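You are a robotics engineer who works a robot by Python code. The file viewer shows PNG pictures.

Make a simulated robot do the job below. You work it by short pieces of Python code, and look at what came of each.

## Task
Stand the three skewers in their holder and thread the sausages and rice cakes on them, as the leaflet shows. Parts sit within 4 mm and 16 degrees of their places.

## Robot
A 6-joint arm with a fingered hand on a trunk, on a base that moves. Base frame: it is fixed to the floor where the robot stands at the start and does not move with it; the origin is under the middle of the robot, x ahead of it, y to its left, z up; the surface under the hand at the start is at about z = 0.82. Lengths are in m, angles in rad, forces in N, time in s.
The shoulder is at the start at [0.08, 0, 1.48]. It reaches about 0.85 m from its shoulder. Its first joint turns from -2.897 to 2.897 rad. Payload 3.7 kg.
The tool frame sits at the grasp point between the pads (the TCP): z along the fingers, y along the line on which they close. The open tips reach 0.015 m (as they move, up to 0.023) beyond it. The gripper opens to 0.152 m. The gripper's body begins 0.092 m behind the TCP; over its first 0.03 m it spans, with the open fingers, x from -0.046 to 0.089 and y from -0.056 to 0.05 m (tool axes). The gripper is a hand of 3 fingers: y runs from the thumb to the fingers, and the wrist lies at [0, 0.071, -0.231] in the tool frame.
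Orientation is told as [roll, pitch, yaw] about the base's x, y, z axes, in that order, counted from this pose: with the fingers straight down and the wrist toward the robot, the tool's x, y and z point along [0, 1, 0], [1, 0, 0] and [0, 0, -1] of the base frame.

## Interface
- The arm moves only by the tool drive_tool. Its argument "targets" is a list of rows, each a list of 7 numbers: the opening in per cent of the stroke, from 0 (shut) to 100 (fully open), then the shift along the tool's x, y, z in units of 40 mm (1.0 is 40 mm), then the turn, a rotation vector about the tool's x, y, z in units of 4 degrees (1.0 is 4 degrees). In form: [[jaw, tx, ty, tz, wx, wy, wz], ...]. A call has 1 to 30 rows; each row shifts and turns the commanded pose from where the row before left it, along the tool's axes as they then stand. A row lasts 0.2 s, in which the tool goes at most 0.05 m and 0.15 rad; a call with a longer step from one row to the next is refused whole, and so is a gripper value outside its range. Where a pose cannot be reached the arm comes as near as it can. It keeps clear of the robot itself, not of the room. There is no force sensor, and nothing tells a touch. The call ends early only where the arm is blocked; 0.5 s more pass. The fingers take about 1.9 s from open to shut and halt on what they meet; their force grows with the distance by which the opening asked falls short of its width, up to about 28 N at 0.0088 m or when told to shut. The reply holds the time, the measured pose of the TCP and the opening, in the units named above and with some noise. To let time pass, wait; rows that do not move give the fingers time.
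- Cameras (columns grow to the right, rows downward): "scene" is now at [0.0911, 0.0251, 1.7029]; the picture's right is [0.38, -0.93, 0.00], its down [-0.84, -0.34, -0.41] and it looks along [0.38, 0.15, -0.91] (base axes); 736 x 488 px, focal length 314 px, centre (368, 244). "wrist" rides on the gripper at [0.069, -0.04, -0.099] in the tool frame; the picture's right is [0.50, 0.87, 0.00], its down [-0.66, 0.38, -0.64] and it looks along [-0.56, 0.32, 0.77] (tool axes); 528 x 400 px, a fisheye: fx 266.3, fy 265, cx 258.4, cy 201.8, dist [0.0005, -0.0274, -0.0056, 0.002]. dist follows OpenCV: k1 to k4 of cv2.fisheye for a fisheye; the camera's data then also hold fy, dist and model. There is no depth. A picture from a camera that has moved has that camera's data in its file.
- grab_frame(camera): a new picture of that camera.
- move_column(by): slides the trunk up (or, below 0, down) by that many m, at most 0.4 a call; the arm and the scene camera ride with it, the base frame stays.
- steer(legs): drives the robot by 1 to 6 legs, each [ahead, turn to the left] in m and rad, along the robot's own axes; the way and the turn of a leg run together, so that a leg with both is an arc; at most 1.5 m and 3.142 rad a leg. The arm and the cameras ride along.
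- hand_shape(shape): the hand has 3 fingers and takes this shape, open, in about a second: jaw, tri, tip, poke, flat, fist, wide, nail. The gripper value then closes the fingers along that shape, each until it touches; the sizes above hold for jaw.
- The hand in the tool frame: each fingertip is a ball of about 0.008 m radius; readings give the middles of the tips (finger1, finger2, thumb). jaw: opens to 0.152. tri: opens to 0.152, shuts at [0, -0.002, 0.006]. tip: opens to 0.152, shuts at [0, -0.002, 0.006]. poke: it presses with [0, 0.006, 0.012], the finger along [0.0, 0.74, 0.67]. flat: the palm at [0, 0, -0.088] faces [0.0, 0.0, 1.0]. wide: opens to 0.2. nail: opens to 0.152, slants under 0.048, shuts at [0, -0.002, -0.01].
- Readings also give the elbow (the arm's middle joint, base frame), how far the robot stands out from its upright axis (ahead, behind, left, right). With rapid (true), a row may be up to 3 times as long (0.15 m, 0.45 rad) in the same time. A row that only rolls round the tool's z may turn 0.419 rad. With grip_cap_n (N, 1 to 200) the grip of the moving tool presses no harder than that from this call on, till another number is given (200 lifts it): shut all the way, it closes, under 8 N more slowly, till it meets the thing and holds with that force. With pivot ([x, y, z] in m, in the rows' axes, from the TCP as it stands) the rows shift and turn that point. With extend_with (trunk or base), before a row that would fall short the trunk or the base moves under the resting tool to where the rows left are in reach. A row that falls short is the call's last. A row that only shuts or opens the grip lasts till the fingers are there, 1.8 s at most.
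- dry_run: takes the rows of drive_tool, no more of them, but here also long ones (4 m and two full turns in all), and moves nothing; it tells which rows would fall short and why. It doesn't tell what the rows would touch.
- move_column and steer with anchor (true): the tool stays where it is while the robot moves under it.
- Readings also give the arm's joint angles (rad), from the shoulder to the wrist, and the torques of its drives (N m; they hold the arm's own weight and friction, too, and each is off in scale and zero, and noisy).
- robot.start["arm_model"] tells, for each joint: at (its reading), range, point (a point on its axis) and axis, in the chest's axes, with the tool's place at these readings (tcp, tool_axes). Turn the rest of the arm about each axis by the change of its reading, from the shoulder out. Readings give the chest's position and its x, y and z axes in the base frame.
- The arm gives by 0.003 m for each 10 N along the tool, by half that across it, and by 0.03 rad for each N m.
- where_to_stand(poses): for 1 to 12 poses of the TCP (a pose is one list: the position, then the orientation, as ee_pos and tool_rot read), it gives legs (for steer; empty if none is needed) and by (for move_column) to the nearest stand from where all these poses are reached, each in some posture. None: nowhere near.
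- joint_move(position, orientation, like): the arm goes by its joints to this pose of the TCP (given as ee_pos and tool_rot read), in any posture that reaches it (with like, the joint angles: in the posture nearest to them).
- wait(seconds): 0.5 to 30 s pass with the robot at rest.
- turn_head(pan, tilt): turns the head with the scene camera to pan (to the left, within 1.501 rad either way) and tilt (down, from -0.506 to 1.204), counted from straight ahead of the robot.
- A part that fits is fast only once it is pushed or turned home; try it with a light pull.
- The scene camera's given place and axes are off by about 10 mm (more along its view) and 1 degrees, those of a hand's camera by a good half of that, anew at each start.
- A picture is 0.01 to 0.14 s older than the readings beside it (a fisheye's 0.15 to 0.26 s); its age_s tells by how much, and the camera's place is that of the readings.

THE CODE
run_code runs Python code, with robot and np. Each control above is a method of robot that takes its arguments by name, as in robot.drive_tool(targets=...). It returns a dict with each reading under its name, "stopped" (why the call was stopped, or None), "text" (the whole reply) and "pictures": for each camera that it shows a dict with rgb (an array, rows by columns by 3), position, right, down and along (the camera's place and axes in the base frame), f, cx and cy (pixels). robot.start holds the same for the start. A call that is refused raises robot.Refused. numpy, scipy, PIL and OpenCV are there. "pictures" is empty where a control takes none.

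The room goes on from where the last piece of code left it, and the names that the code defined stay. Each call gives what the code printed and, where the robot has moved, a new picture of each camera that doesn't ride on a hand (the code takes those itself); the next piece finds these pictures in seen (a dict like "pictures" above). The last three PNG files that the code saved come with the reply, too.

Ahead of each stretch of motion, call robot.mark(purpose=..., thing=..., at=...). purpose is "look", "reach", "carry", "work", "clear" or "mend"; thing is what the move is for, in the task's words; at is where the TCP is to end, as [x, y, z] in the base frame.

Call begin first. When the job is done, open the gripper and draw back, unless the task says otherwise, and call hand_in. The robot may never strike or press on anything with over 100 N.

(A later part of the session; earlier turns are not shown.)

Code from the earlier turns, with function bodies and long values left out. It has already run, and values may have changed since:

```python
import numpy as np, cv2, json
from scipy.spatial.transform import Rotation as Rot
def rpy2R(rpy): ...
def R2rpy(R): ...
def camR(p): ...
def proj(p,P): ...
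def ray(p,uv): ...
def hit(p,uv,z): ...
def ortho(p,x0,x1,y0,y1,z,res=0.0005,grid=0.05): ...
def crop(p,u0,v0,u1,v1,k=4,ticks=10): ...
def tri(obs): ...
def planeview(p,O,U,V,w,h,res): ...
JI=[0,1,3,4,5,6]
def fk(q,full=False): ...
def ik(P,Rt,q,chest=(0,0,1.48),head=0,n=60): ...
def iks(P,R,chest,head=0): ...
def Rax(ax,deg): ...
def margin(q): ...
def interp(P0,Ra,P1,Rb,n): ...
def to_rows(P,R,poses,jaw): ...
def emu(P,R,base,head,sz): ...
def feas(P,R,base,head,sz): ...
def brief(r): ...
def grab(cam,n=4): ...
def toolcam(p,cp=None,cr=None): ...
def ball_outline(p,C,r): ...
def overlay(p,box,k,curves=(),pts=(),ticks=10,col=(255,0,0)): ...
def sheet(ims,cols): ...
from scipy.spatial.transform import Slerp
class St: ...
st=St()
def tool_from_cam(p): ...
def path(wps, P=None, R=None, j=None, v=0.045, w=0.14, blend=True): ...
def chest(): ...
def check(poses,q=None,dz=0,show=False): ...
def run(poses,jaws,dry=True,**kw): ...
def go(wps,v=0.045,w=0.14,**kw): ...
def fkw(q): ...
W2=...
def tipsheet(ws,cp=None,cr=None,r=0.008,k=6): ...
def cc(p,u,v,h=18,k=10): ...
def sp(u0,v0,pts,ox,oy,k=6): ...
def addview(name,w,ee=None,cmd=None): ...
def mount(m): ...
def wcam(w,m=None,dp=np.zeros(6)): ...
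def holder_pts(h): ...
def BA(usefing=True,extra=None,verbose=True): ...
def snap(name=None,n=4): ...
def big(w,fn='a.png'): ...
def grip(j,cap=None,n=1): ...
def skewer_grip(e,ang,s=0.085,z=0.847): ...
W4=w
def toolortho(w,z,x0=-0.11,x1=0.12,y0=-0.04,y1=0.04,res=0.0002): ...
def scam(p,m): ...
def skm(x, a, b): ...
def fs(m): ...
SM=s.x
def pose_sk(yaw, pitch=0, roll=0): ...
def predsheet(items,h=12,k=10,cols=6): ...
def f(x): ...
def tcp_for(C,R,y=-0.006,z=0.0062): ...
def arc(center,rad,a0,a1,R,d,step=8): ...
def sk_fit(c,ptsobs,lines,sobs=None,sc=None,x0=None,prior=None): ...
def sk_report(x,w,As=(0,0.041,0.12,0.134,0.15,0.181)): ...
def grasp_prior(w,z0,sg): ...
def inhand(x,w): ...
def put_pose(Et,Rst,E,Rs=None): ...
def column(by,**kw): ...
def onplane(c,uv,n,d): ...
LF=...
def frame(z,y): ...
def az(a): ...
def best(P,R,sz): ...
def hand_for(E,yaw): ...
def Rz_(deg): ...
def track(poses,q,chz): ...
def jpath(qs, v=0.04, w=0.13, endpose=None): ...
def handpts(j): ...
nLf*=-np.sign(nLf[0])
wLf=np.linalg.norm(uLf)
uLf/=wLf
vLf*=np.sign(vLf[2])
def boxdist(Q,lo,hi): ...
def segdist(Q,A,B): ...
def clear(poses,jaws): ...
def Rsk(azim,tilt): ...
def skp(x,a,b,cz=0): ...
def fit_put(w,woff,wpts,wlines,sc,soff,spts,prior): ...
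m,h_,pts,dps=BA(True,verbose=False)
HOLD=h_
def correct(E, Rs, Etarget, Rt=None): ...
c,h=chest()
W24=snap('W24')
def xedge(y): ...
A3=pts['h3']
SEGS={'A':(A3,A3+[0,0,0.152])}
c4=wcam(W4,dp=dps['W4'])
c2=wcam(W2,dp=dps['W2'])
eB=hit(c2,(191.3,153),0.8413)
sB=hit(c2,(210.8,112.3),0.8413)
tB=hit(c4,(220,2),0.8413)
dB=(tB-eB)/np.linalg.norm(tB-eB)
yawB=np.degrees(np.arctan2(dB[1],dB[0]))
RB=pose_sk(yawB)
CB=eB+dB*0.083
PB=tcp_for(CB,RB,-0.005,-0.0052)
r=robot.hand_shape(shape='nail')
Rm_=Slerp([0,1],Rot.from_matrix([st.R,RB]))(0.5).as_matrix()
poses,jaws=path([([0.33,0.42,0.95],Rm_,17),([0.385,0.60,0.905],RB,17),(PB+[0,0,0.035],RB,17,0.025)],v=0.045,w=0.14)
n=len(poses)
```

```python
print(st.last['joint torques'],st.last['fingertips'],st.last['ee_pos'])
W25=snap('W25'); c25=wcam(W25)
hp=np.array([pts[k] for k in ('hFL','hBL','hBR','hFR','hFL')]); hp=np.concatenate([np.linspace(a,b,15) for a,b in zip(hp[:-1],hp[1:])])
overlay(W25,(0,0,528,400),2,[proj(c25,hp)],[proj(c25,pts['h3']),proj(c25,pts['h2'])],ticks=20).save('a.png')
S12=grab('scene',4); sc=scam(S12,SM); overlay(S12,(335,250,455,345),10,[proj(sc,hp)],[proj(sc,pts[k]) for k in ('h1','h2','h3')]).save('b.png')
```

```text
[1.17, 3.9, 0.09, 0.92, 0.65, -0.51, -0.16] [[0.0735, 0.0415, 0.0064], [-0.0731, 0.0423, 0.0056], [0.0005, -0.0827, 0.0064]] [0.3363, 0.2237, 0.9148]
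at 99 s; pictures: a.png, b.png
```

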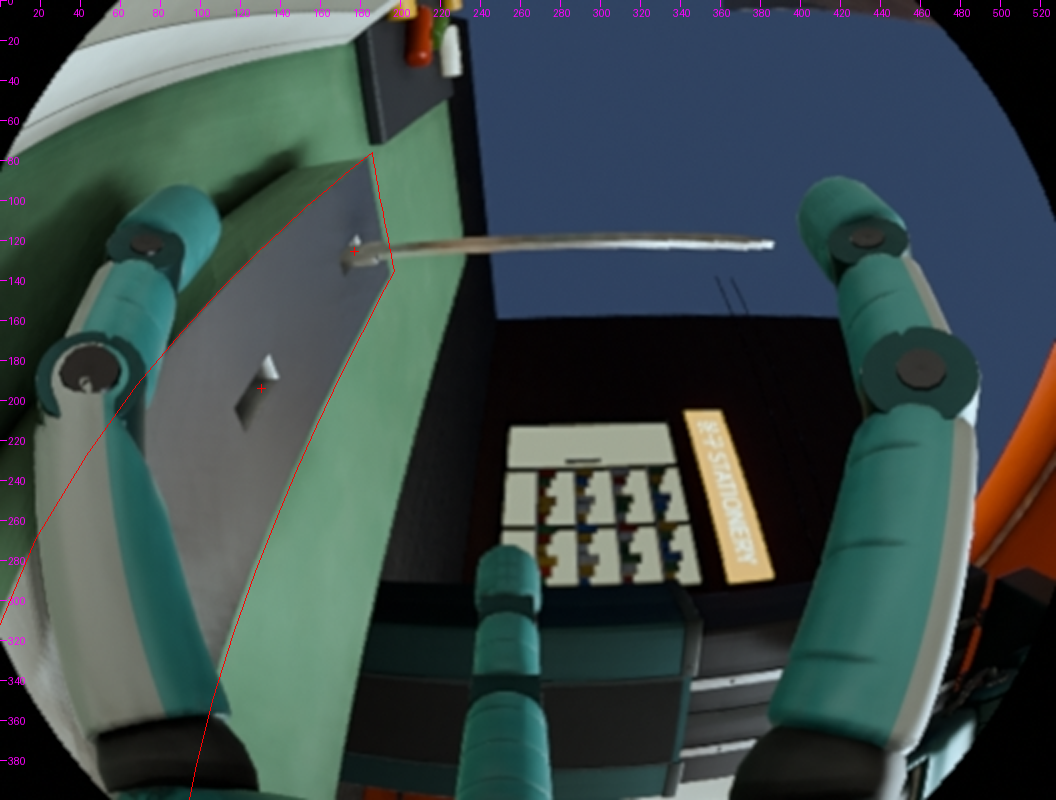

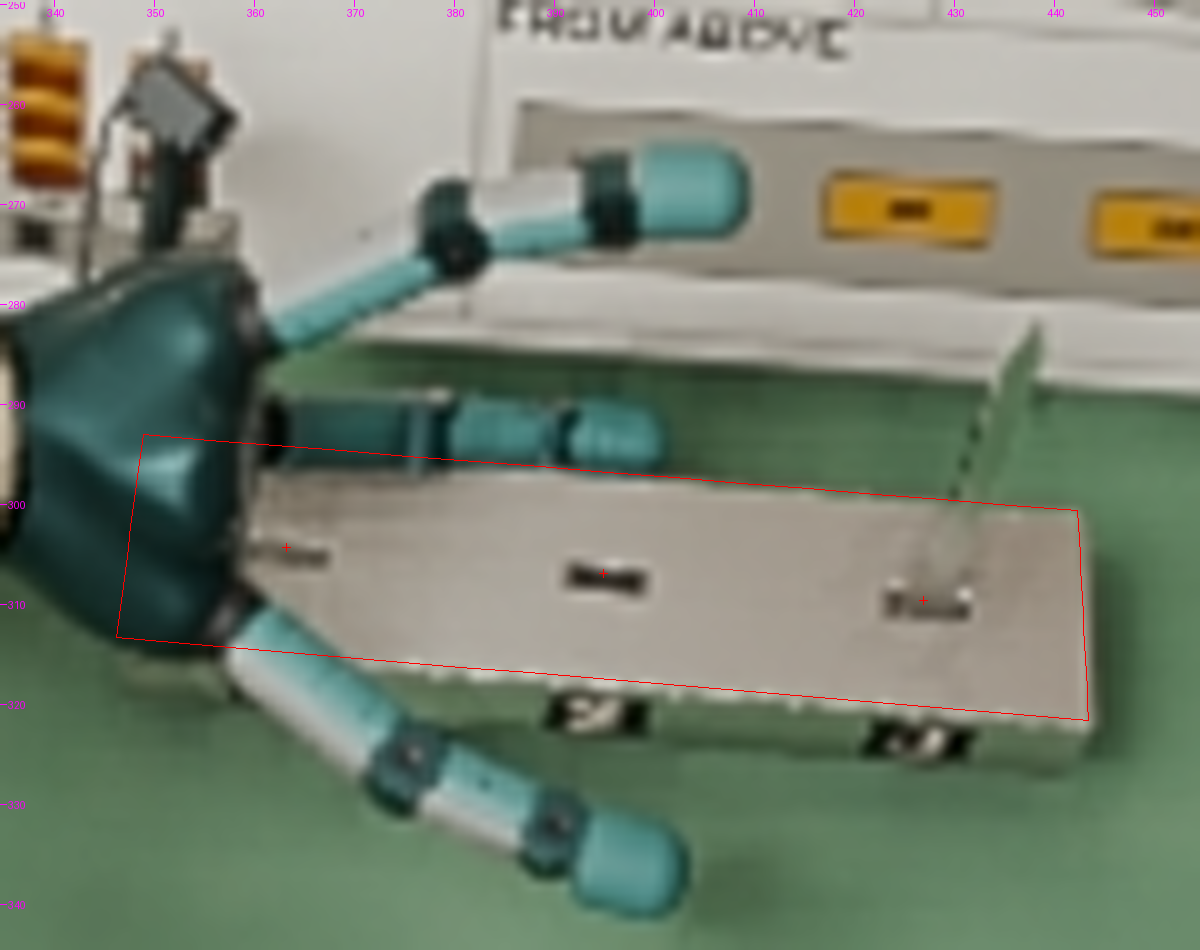

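```python
poses,jaws=path([(st.P+[0.002,0,0.03],None,100,0.02),([0.33,0.42,0.955],Rm_,17),([0.385,0.60,0.905],RB,17),(PB+[0,0,0.035],RB,17,0.025)],v=0.045,w=0.14); n=len(poses)
jaws=[100,100]+[17]*(n-2)
print(n,check(poses),clear(poses[1:],np.interp(np.arange(2,n+1),[3,12],[100,17])))
run(poses,jaws)
st.last=robot.wait(seconds=0.5); print(st.last['fingertips'])
W26=snap('W26'); big(W26); c=wcam(W26); im=ortho(c,0.30,0.52,0.56,0.70,0.8413,0.0002,0.01); im.save('b.png')
```

```text
15 {'margin': np.float64(0.02), 'maxstep': np.float64(0.18), 'elbowz': np.float64(1.016), 'q': array([ 0.45,  0.73,  0.  ,  0.91,  0.65, -1.38,  1.93])} {'table': (35.0, 13, 0), 'holder': (10.5, 0, 21), 'leaflet': (47.8, 0, 30), 'A': (73.5, 0, 0)}
t 102.7 cmd [0.4021, 0.6132, 0.87] err mm [ 2.5  0.9 -0.2] rot [-0.003  0.001 -0.001] gap 0.0256
[[0.0178, 0.011, -0.0089], [-0.0187, 0.0109, -0.0102], [0.0002, -0.0208, -0.01]]
at 103 s; pictures: scene, a.png, b.png
```

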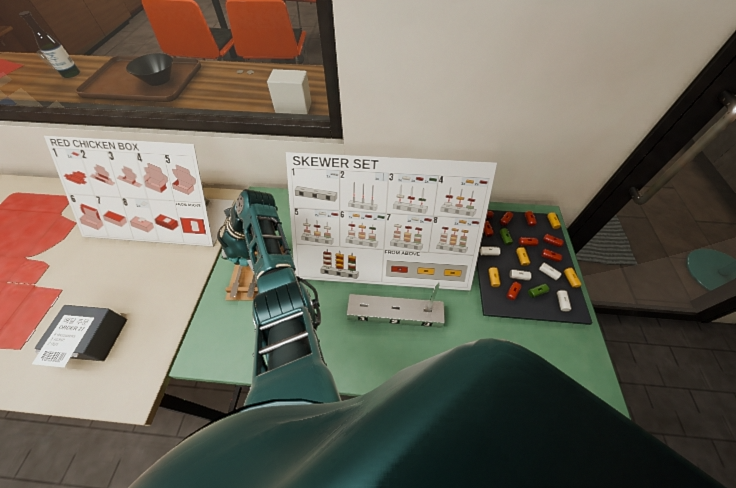

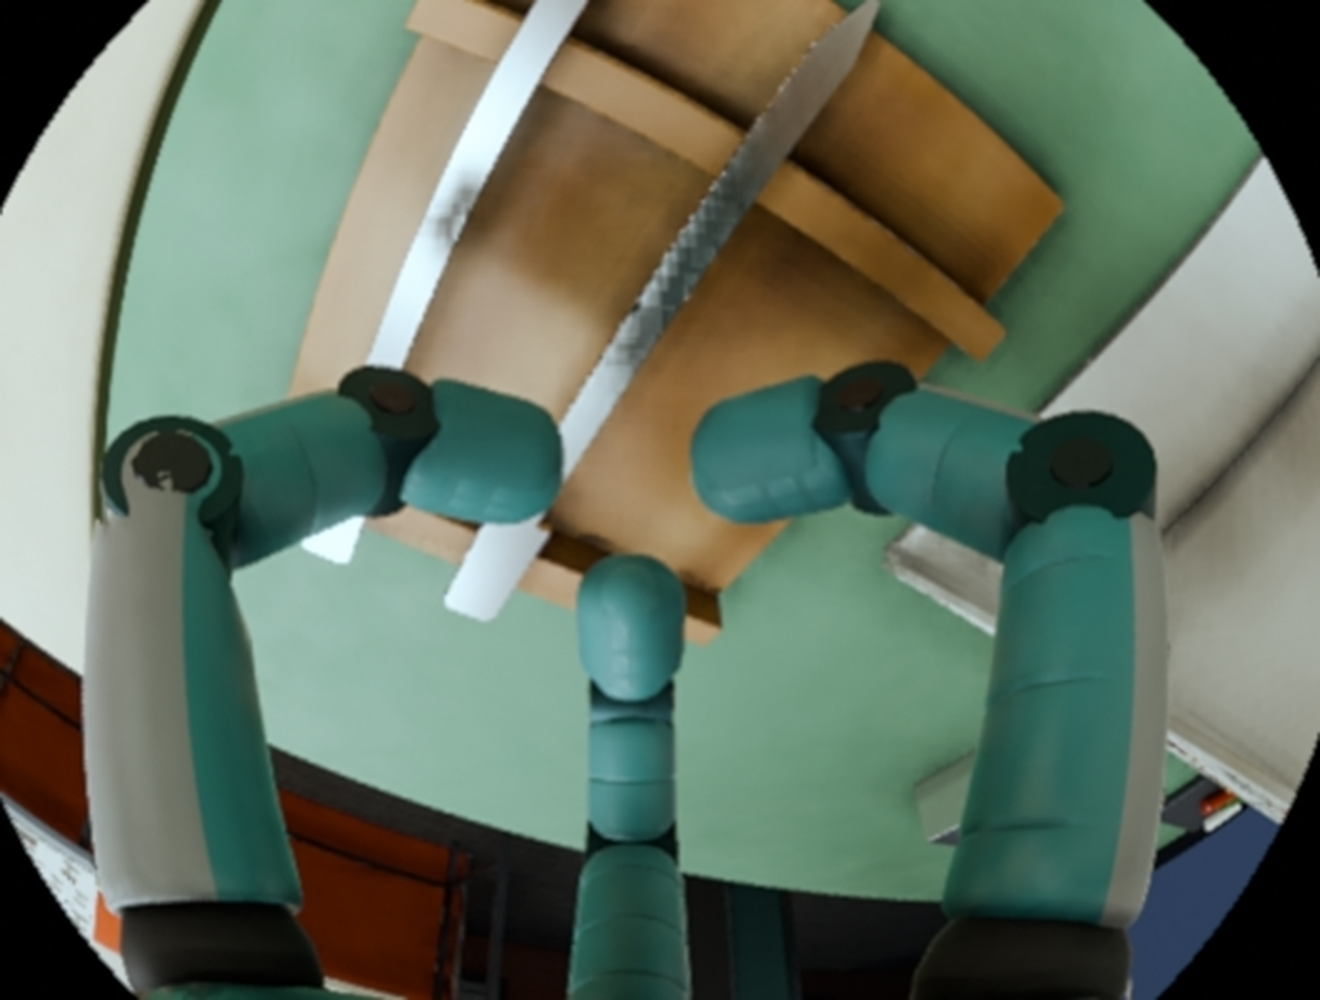

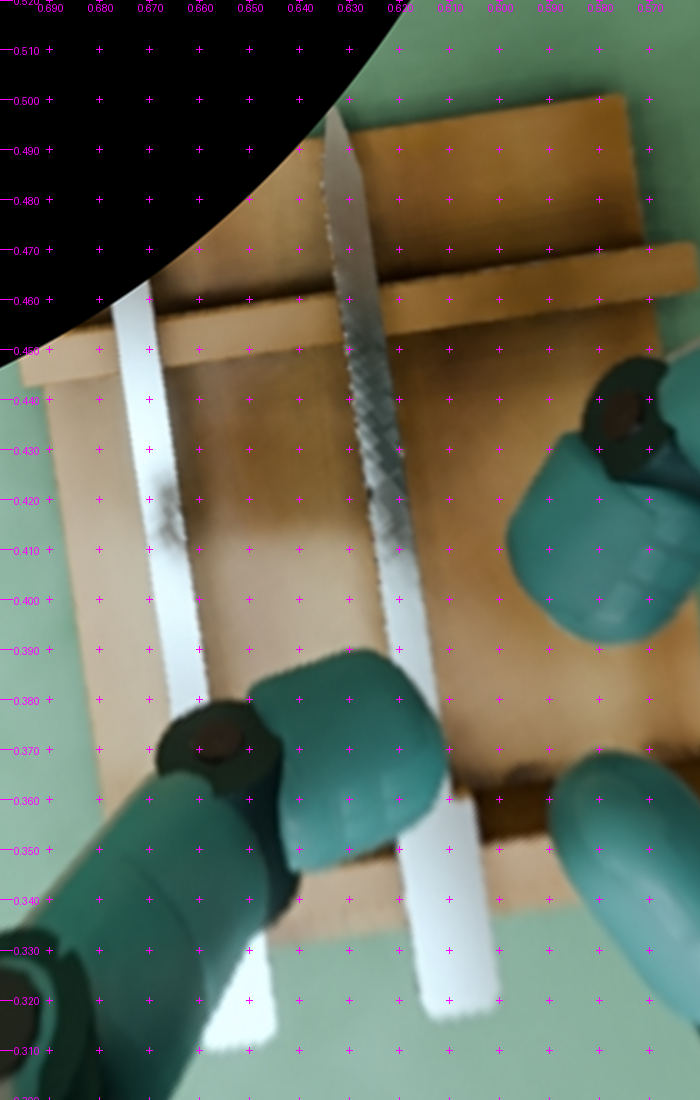

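```python
eB=np.array([0.317,0.6073,0.8402]); dB=np.array([0.182,0.0265,0]); dB/=np.linalg.norm(dB); yawB=np.degrees(np.arctan2(dB[1],dB[0])); print(yawB)
RB=pose_sk(yawB); PB=tcp_for(eB+dB*0.084,RB,-0.005,-0.0052); dP=PB-W26['P']; print(dP)
go([(st.P+dP*[1,1,0.5],RB,17,0.012),(st.P+dP,RB,17,0.008)])
grip(0,5)
robot.mark(purpose='carry',thing='skewer',at=[0.34,0.228,0.92])
go([(st.P+[0,0,0.008],None,0,0.004)])
st.last=robot.wait(seconds=0.5); print(st.last['fingertips'],st.last['finger_gap'])
W27=snap('W27'); big(W27); toolortho(W27,-0.005).save('b.png')
```

```text
8.284300542654613
[-0.002  0.001 -0.035]
t 104.4 cmd [0.3996, 0.6145, 0.8349] err mm [2.8 0.5 1.2] rot [-0.004 -0.001  0.001] gap 0.0256
grip t 105.7 gap 0.0068 tips [[0.0079, 0.004, -0.0094], [-0.0072, 0.0047, -0.0091], [-0.0004, -0.0167, -0.0083]] None
t 106.7 cmd [0.3996, 0.6145, 0.8429] err mm [ 2.5 -0.5 -1.1] rot [-0.005  0.     0.001] gap 0.0059
[[0.0069, 0.004, -0.0107], [-0.007, 0.0035, -0.0096], [-0.0007, -0.0153, -0.0104]] 0.0056
at 107 s; pictures: scene, a.png, b.png
```

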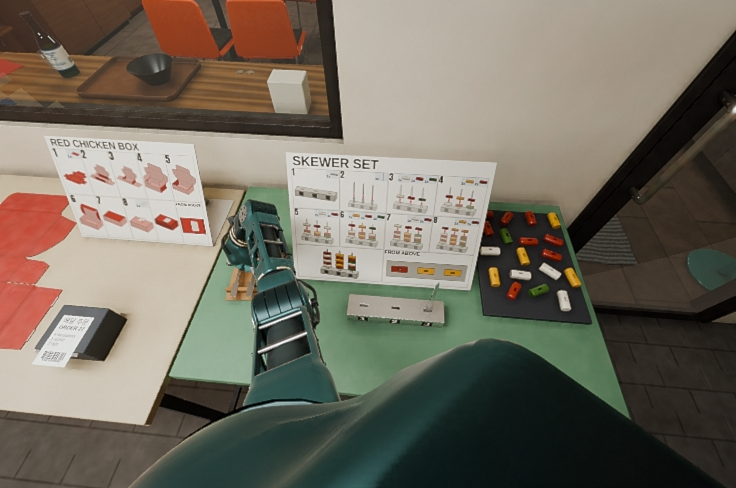

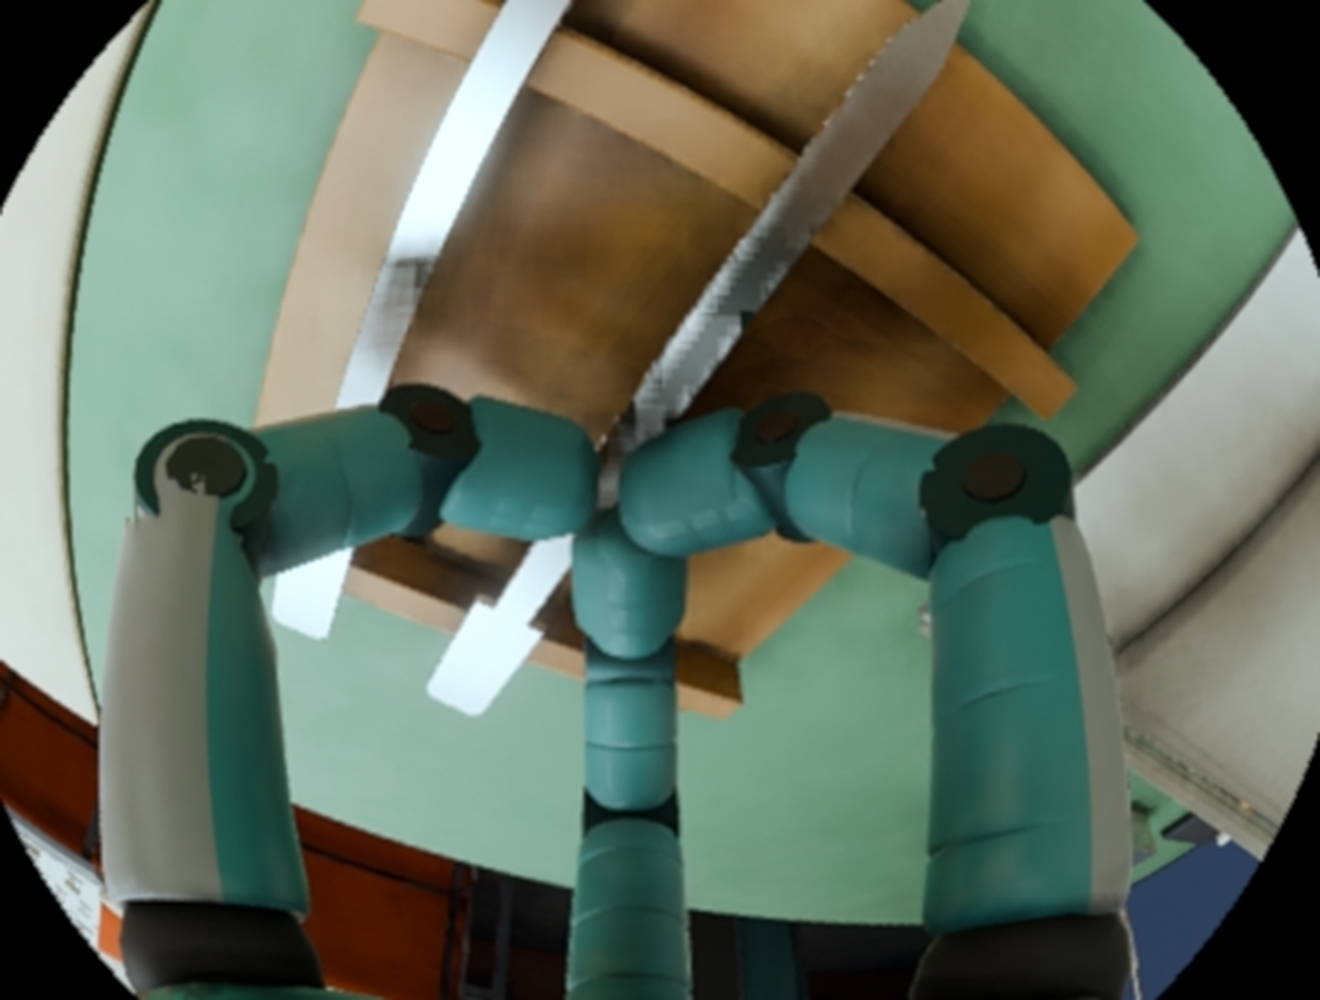

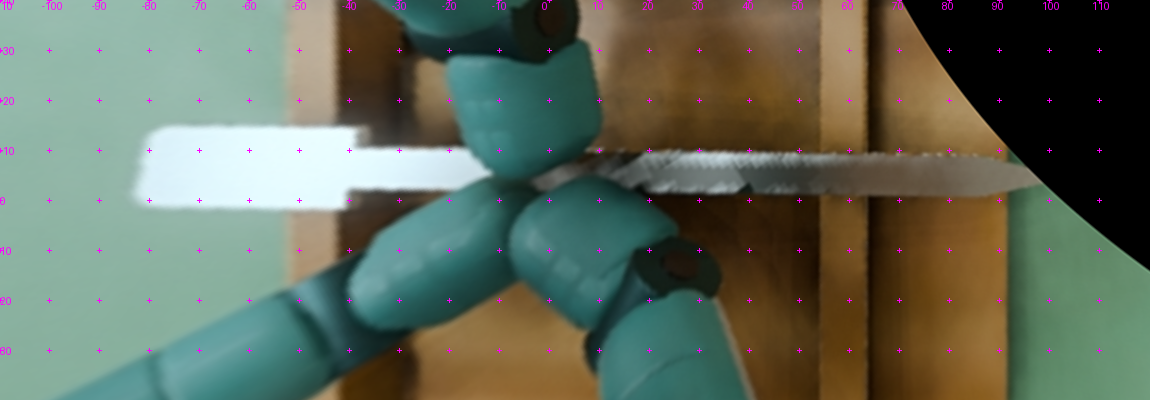

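```python
grip(0,15)
st.last=robot.wait(seconds=1.5); print(st.last['fingertips'],st.last['finger_gap'])
W28=snap('W28'); big(W28); sheet([toolortho(w,-0.005,y0=-0.03,y1=0.02) for w in (W27,W28)],1).save('b.png')
```

```text
grip t 107.5 gap 0.0056 tips [[0.0069, 0.004, -0.0107], [-0.007, 0.0035, -0.0096], [-0.0007, -0.0153, -0.0104]] None
[[0.0069, 0.004, -0.0107], [-0.007, 0.0035, -0.0096], [-0.0007, -0.0153, -0.0104]] 0.0056
at 109 s; pictures: scene, a.png, b.png
```

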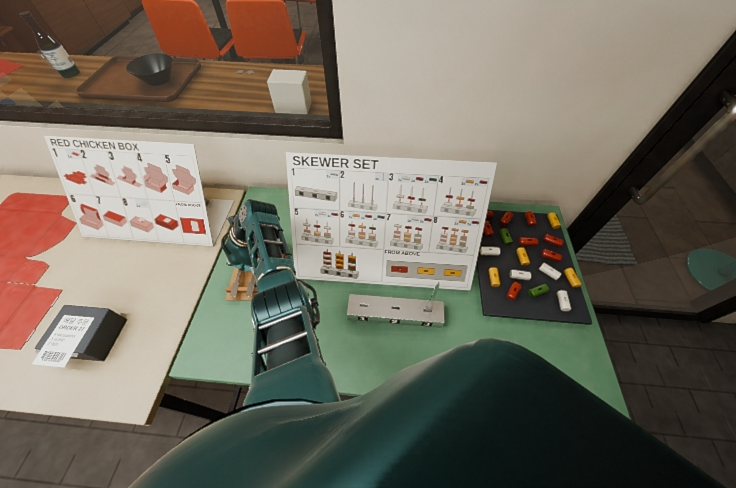

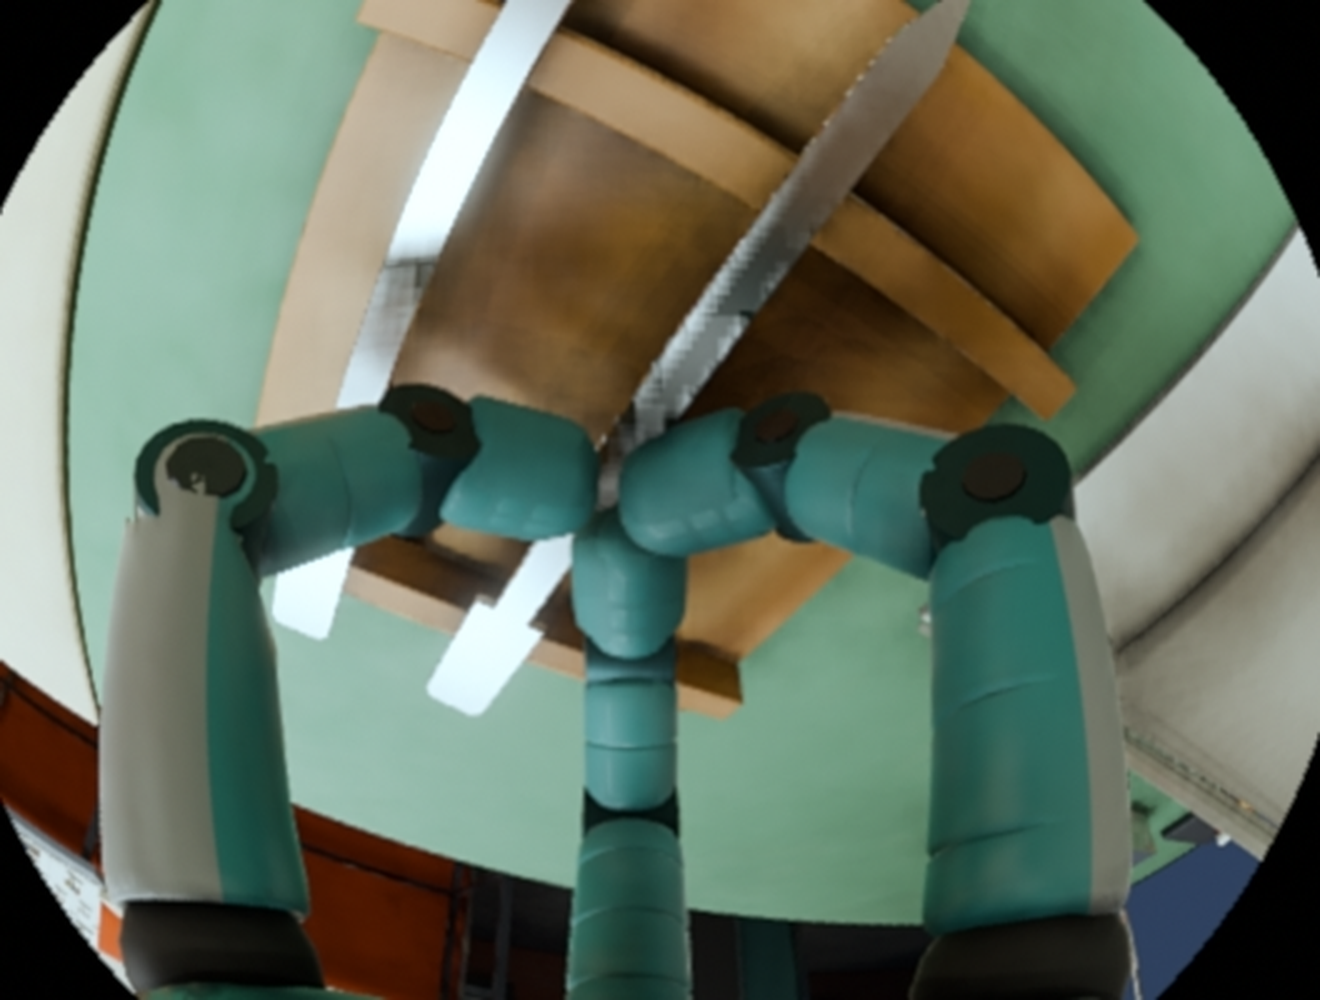

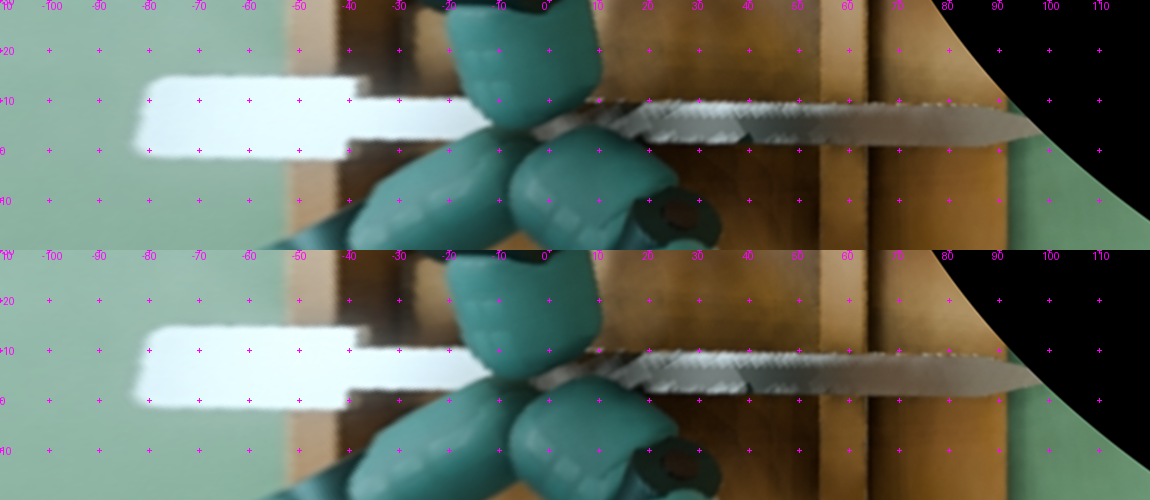

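```python
crop(W28,160,205,235,295,11,5).save('a.png'); crop(W28,300,0,400,90,11,5).save('b.png')
Et=np.array([-0.0825,-0.0066,-0.004]); Rst=np.array([[1,0,0],[0,-1,0],[0,0,-1.]]).T
P2,R2=put_pose(Et,Rst,pts['h2']+[0,0,0.025]); print(P2,R2.T)
def Rpitch(yaw,p): return pose_sk(yaw,p)
wps=[(st.P+[-0.03,-0.005,0.03],pose_sk(8,10),0),([0.31,0.50,0.925],pose_sk(0,50),0),([0.30,0.37,0.968],pose_sk(-5,80),0),(P2,R2,0)]
poses,jaws=path(wps,v=0.025,w=0.11); print(len(poses),check(poses),clear(poses,0)); print(np.array([np.r_[P+R@Et,P+R@(Et+[0.181,0,0])] for P,R in poses])[::2])
print(robot.dry_run(targets=to_rows(st.P,st.R,poses[:30],jaws[:30]))['text'])
```

```text
[0.345 0.222 0.964] [[ 0.     0.     1.   ]
 [ 0.061 -0.998  0.   ]
 [ 0.998  0.061  0.   ]]
20 {'margin': np.float64(0.36), 'maxstep': np.float64(0.8), 'elbowz': np.float64(1.003), 'q': array([ 1.74, -0.28,  0.  ,  1.81,  1.57, -1.5 , -0.04])} {'table': (24.7, 0, 9), 'holder': (61.7, 19, 15), 'leaflet': (73.6, 0, 6), 'A': (48.1, 19, 4)}
[[0.3   0.606 0.856 0.478 0.632 0.874]
 [0.278 0.585 0.862 0.449 0.605 0.917]
 [0.266 0.555 0.861 0.422 0.567 0.952]
 [0.258 0.525 0.862 0.391 0.53  0.985]
 [0.257 0.489 0.866 0.363 0.488 1.013]
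 [0.267 0.443 0.873 0.343 0.44  1.038]
 [0.278 0.396 0.883 0.322 0.393 1.059]
 [0.294 0.348 0.886 0.319 0.346 1.065]
 [0.313 0.3   0.884 0.328 0.299 1.064]
 [0.331 0.252 0.882 0.336 0.252 1.063]]
would fall short: row 11, 12, 13, 14, 15, 16, 17, 18, 19, 20 (row 11: the arm would meet the robot's body; short by 0.014 m and 0.052 rad; another posture of the arm reaches the last pose; with extend_with the robot looks for a place from which the rows are in reach)
fingertips at the last pose, as now bent (base frame): [[0.337, 0.218, 0.971], [0.337, 0.218, 0.957], [0.336, 0.237, 0.964]]
at 109 s; pictures: scene, a.png, b.png
```

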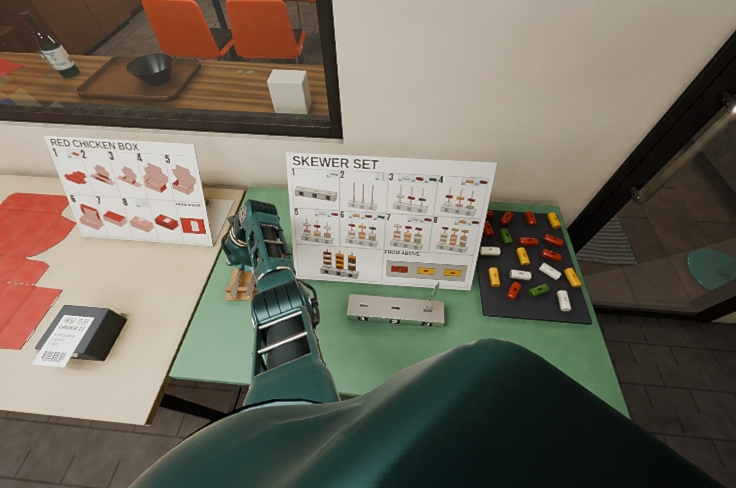

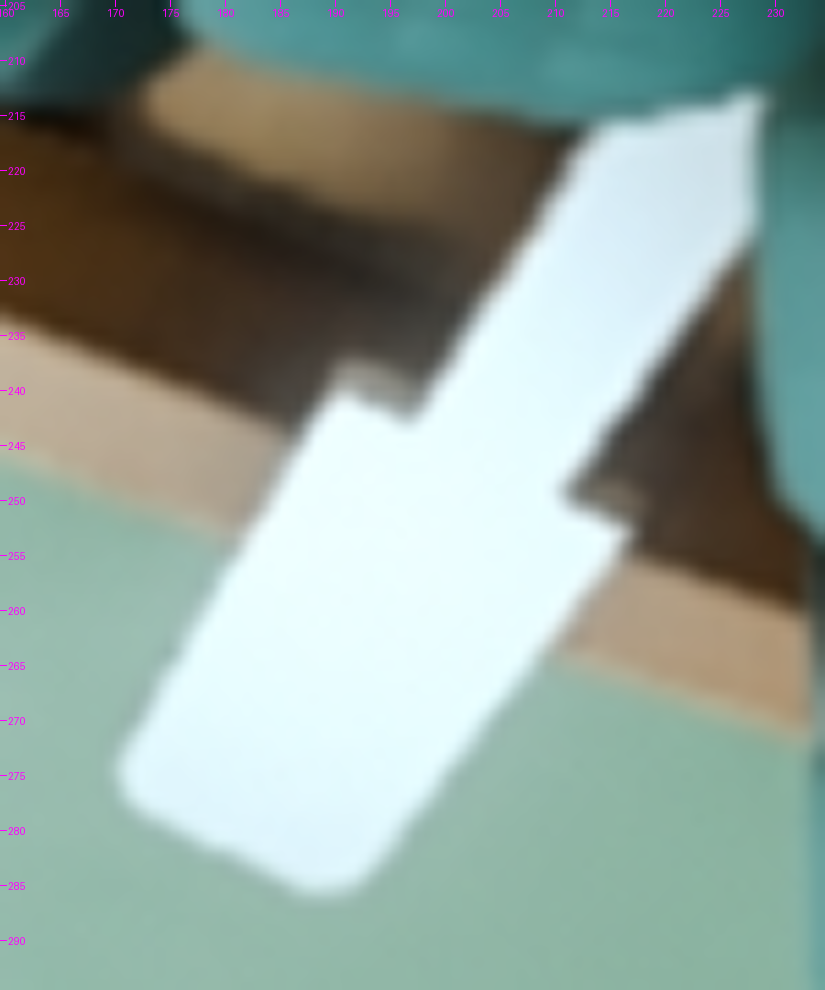

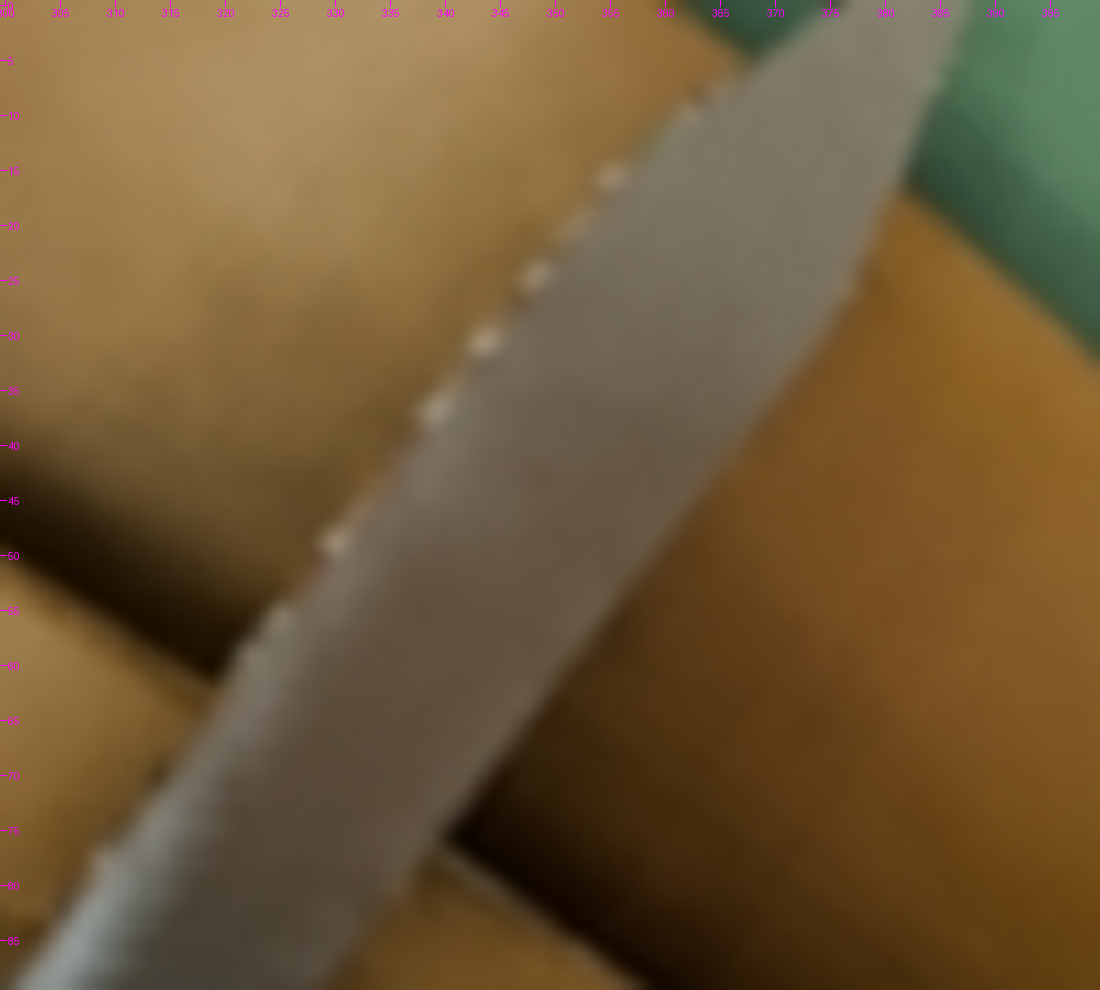

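```python
import inspect
from PIL import Image
Sx=grab('scene',4); Wx=grab('wrist',4)
Image.fromarray(Sx['rgb']).resize((1472,976),Image.LANCZOS).save('s.png')
Image.fromarray(Wx['rgb']).resize((1056,800),Image.LANCZOS).save('w.png')
```

```text
at 109 s; pictures: s.png, w.png
```

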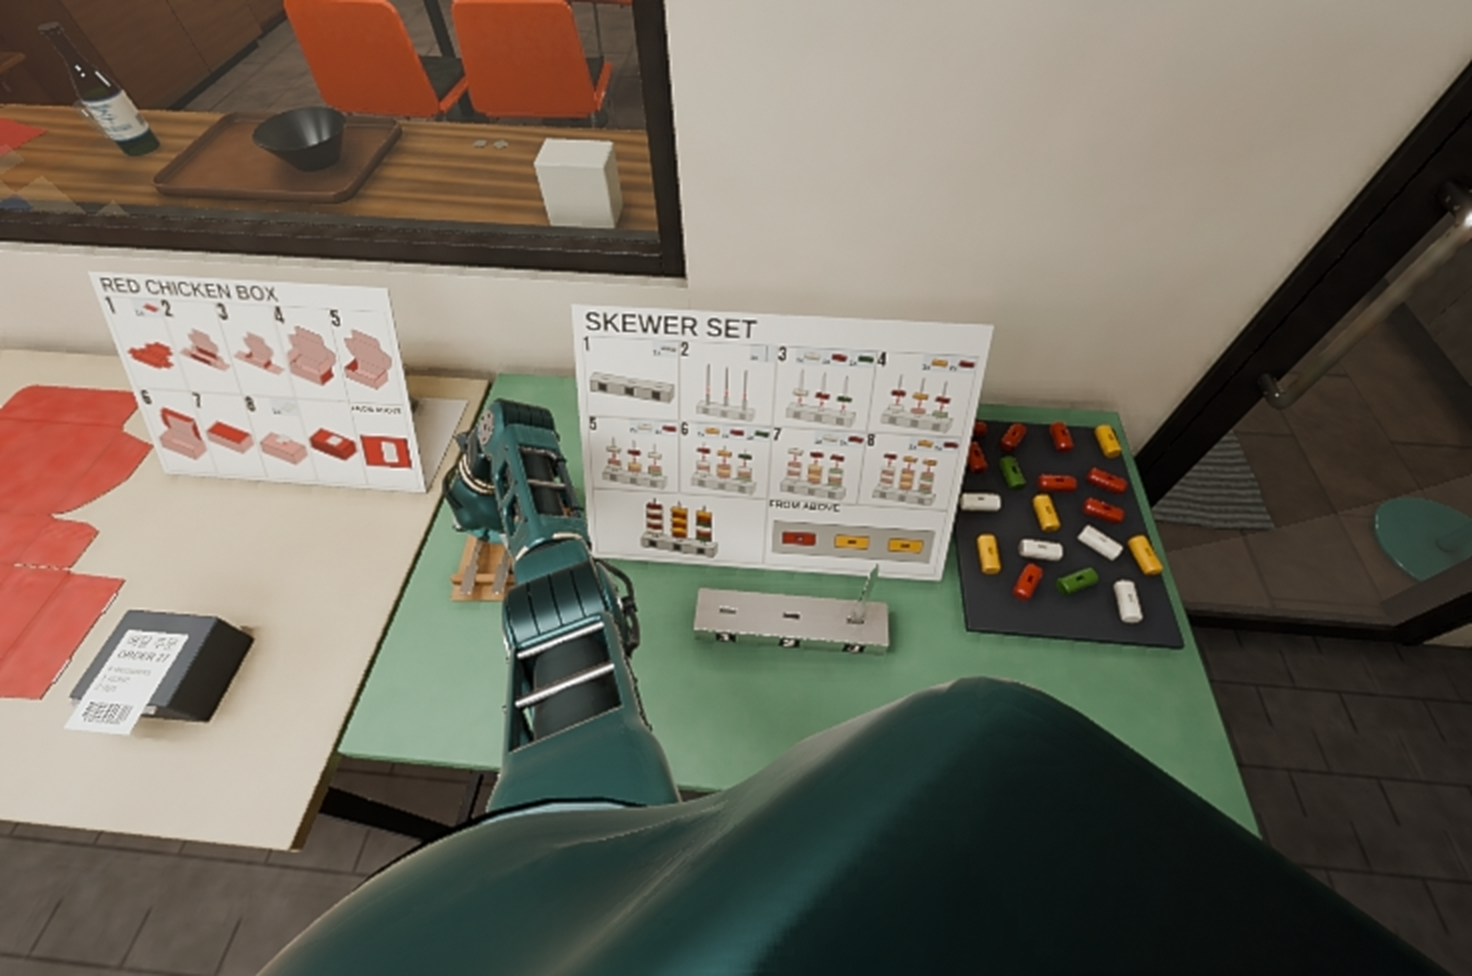

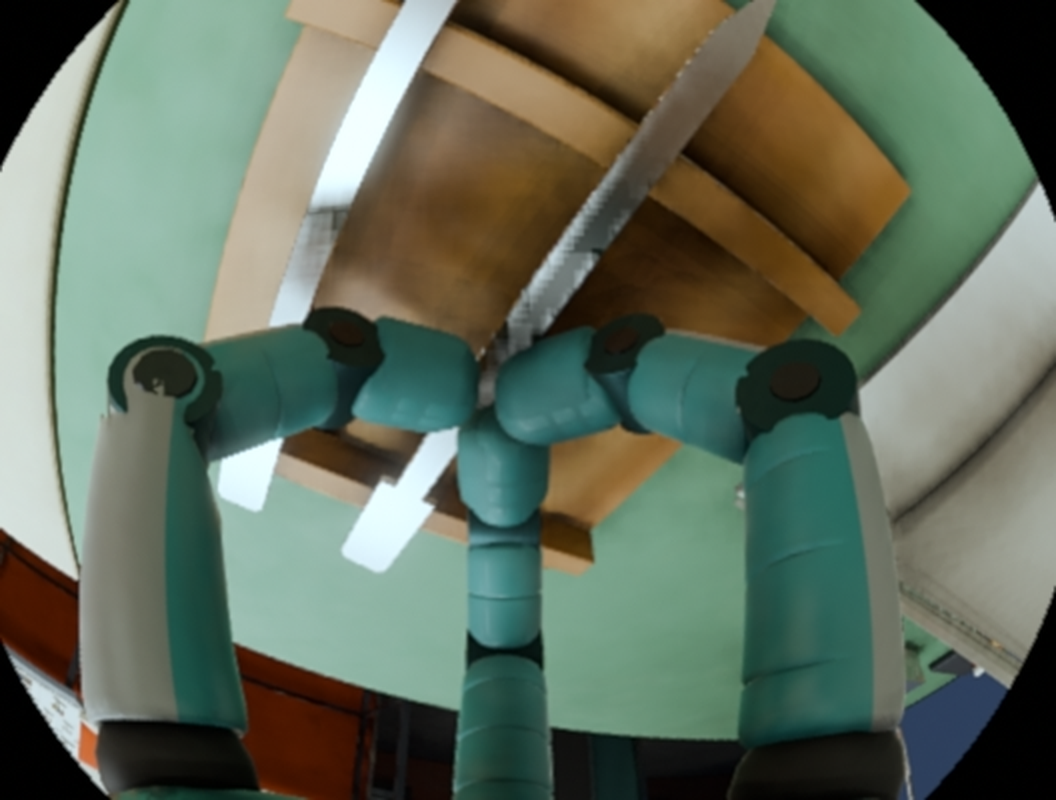

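```python
def skclear(poses,Et,Rst):
    out={}; Rh_=Rax('z',np.degrees(HOLD[3]))
    for i,(P,R) in enumerate(poses):
        Q=P+(Et+np.outer(np.linspace(0,0.181,12),Rst[:,0]))@R.T
        d={'table':boxdist((Q-[0.123,0.5,0])@Rh_,[0,-0.81,0.785],[0.62,0.235,0.82]),
           'holder':boxdist((Q-[HOLD[0],HOLD[1],0])@Rh_,[-0.028,-0.12,0.8],[0.028,0.12,0.856]),
           'rack':boxdist(Q,[0.34,0.56,0.8],[0.49,0.69,0.8385]),
           'leaflet':boxdist((Q-LF['BL'])@np.array([uLf,vLf,nLf]).T,[0,0,-0.004],[wLf,0.342,0.0])}
        for k,(A,B) in SEGS.items(): d[k]=segdist(Q,np.array(A),np.array(B))-0.004
        for k,v in d.items():
            m_=v.min()
            if k not in out or m_*1000<out[k][0]: out[k]=(round(float(m_*1000),1),i)
    return out
P2,R2=put_pose(Et,Rst,pts['h2']+[0,0,0.025])
c,h=chest(); qn=np.array(st.last['joint angles'])
print(P2,R2rpy(R2))
for dz in (0,-0.04):
    print(dz,[ (q[JI].round(2),round(margin(q),2)) for q in iks(P2,R2,c+[0,0,dz],h)])
q2,e=ik(P2,R2,[1.74,-0.28,0,1.81,1.57,-1.5,-0.04],c,h)
Pa=st.P+[-0.02,0,0.035]; qa,e=ik(Pa,st.R,qn,c,h); print(qa,e)
poses=jpath([qn,qa,q2],endpose=(P2,R2))
print(check(poses,show=True)); print(clear(poses,0)); print(skclear(poses,Et,Rst))
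print(robot.dry_run(targets=to_rows(st.P,st.R,poses,0)[:30])['text'])
```

```text
[0.345 0.222 0.964] [ 1.571  0.    -1.51 ]
0 [(array([ 1.74, -0.28,  1.81,  1.57, -1.5 , -0.04]), np.float64(0.51))]
-0.04 [(array([ 1.74, -0.29,  1.97,  1.56, -1.5 ,  0.11]), np.float64(0.51))]
[ 0.423  0.654  0.     1.094  0.629 -1.44   2.02 ] 6.503422280910391e-06
[0.38  0.616 0.875] [ 0.42  0.66  1.08  0.63 -1.43  2.01] 0.58 [0.17 0.4  1.1 ]
[0.393 0.586 0.865] [ 0.5   0.59  1.14  0.69 -1.44  1.9 ] 0.57 [0.16 0.38 1.08]
[0.407 0.552 0.852] [ 0.59  0.53  1.19  0.75 -1.45  1.75] 0.56 [0.16 0.35 1.07]
[0.418 0.517 0.842] [ 0.69  0.46  1.25  0.83 -1.45  1.6 ] 0.56 [0.15 0.33 1.06]
[0.426 0.48  0.835] [ 0.8   0.38  1.31  0.9  -1.46  1.43] 0.55 [0.13 0.3  1.04]
[0.43  0.445 0.833] [ 0.91  0.3   1.36  0.98 -1.46  1.26] 0.55 [0.11 0.28 1.03]
[0.43  0.413 0.835] [ 1.01  0.23  1.42  1.05 -1.47  1.1 ] 0.54 [0.08 0.27 1.02]
[0.428 0.384 0.841] [ 1.11  0.17  1.47  1.12 -1.47  0.95] 0.54 [0.06 0.26 1.02]
[0.424 0.358 0.85 ] [ 1.2   0.1   1.52  1.19 -1.47  0.81] 0.53 [0.04 0.26 1.01]
[0.417 0.334 0.861] [ 1.29  0.04  1.57  1.25 -1.48  0.67] 0.53 [0.02 0.26 1.01]
[0.409 0.311 0.875] [ 1.37 -0.02  1.61  1.31 -1.48  0.54] 0.53 [-0.    0.26  1.  ]
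[0.399 0.29  0.891] [ 1.45 -0.07  1.65  1.36 -1.49  0.42] 0.52 [-0.02  0.27  1.  ]
[0.388 0.271 0.908] [ 1.52 -0.13  1.7   1.42 -1.49  0.3 ] 0.52 [-0.04  0.28  1.  ]
[0.375 0.253 0.926] [ 1.6  -0.18  1.74  1.47 -1.49  0.18] 0.52 [-0.05  0.29  1.  ]
[0.36  0.236 0.944] [ 1.67 -0.23  1.78  1.52 -1.5   0.07] 0.51 [-0.06  0.3   1.01]
[0.345 0.222 0.964] [ 1.74 -0.28  1.81  1.57 -1.5  -0.04] 0.51 [-0.07  0.31  1.01]
{'margin': np.float64(0.51), 'maxstep': np.float64(0.29), 'elbowz': np.float64(1.003), 'q': array([ 1.74, -0.28,  0.  ,  1.81,  1.57, -1.5 , -0.04])}
{'table': (-5.4, 5, 9), 'holder': (-9.6, 9, 15), 'leaflet': (-12.9, 6, 6), 'A': (13.1, 8, 29)}
{'table': (0.0, 4), 'holder': (0.0, 9), 'rack': (16.8, 2), 'leaflet': (0.0, 4), 'A': (76.0, 15)}
every row is in reach
fingertips at the last pose, as now bent (base frame): [[0.337, 0.218, 0.971], [0.337, 0.218, 0.957], [0.336, 0.237, 0.964]]
at 109 s; pictures: scene
```

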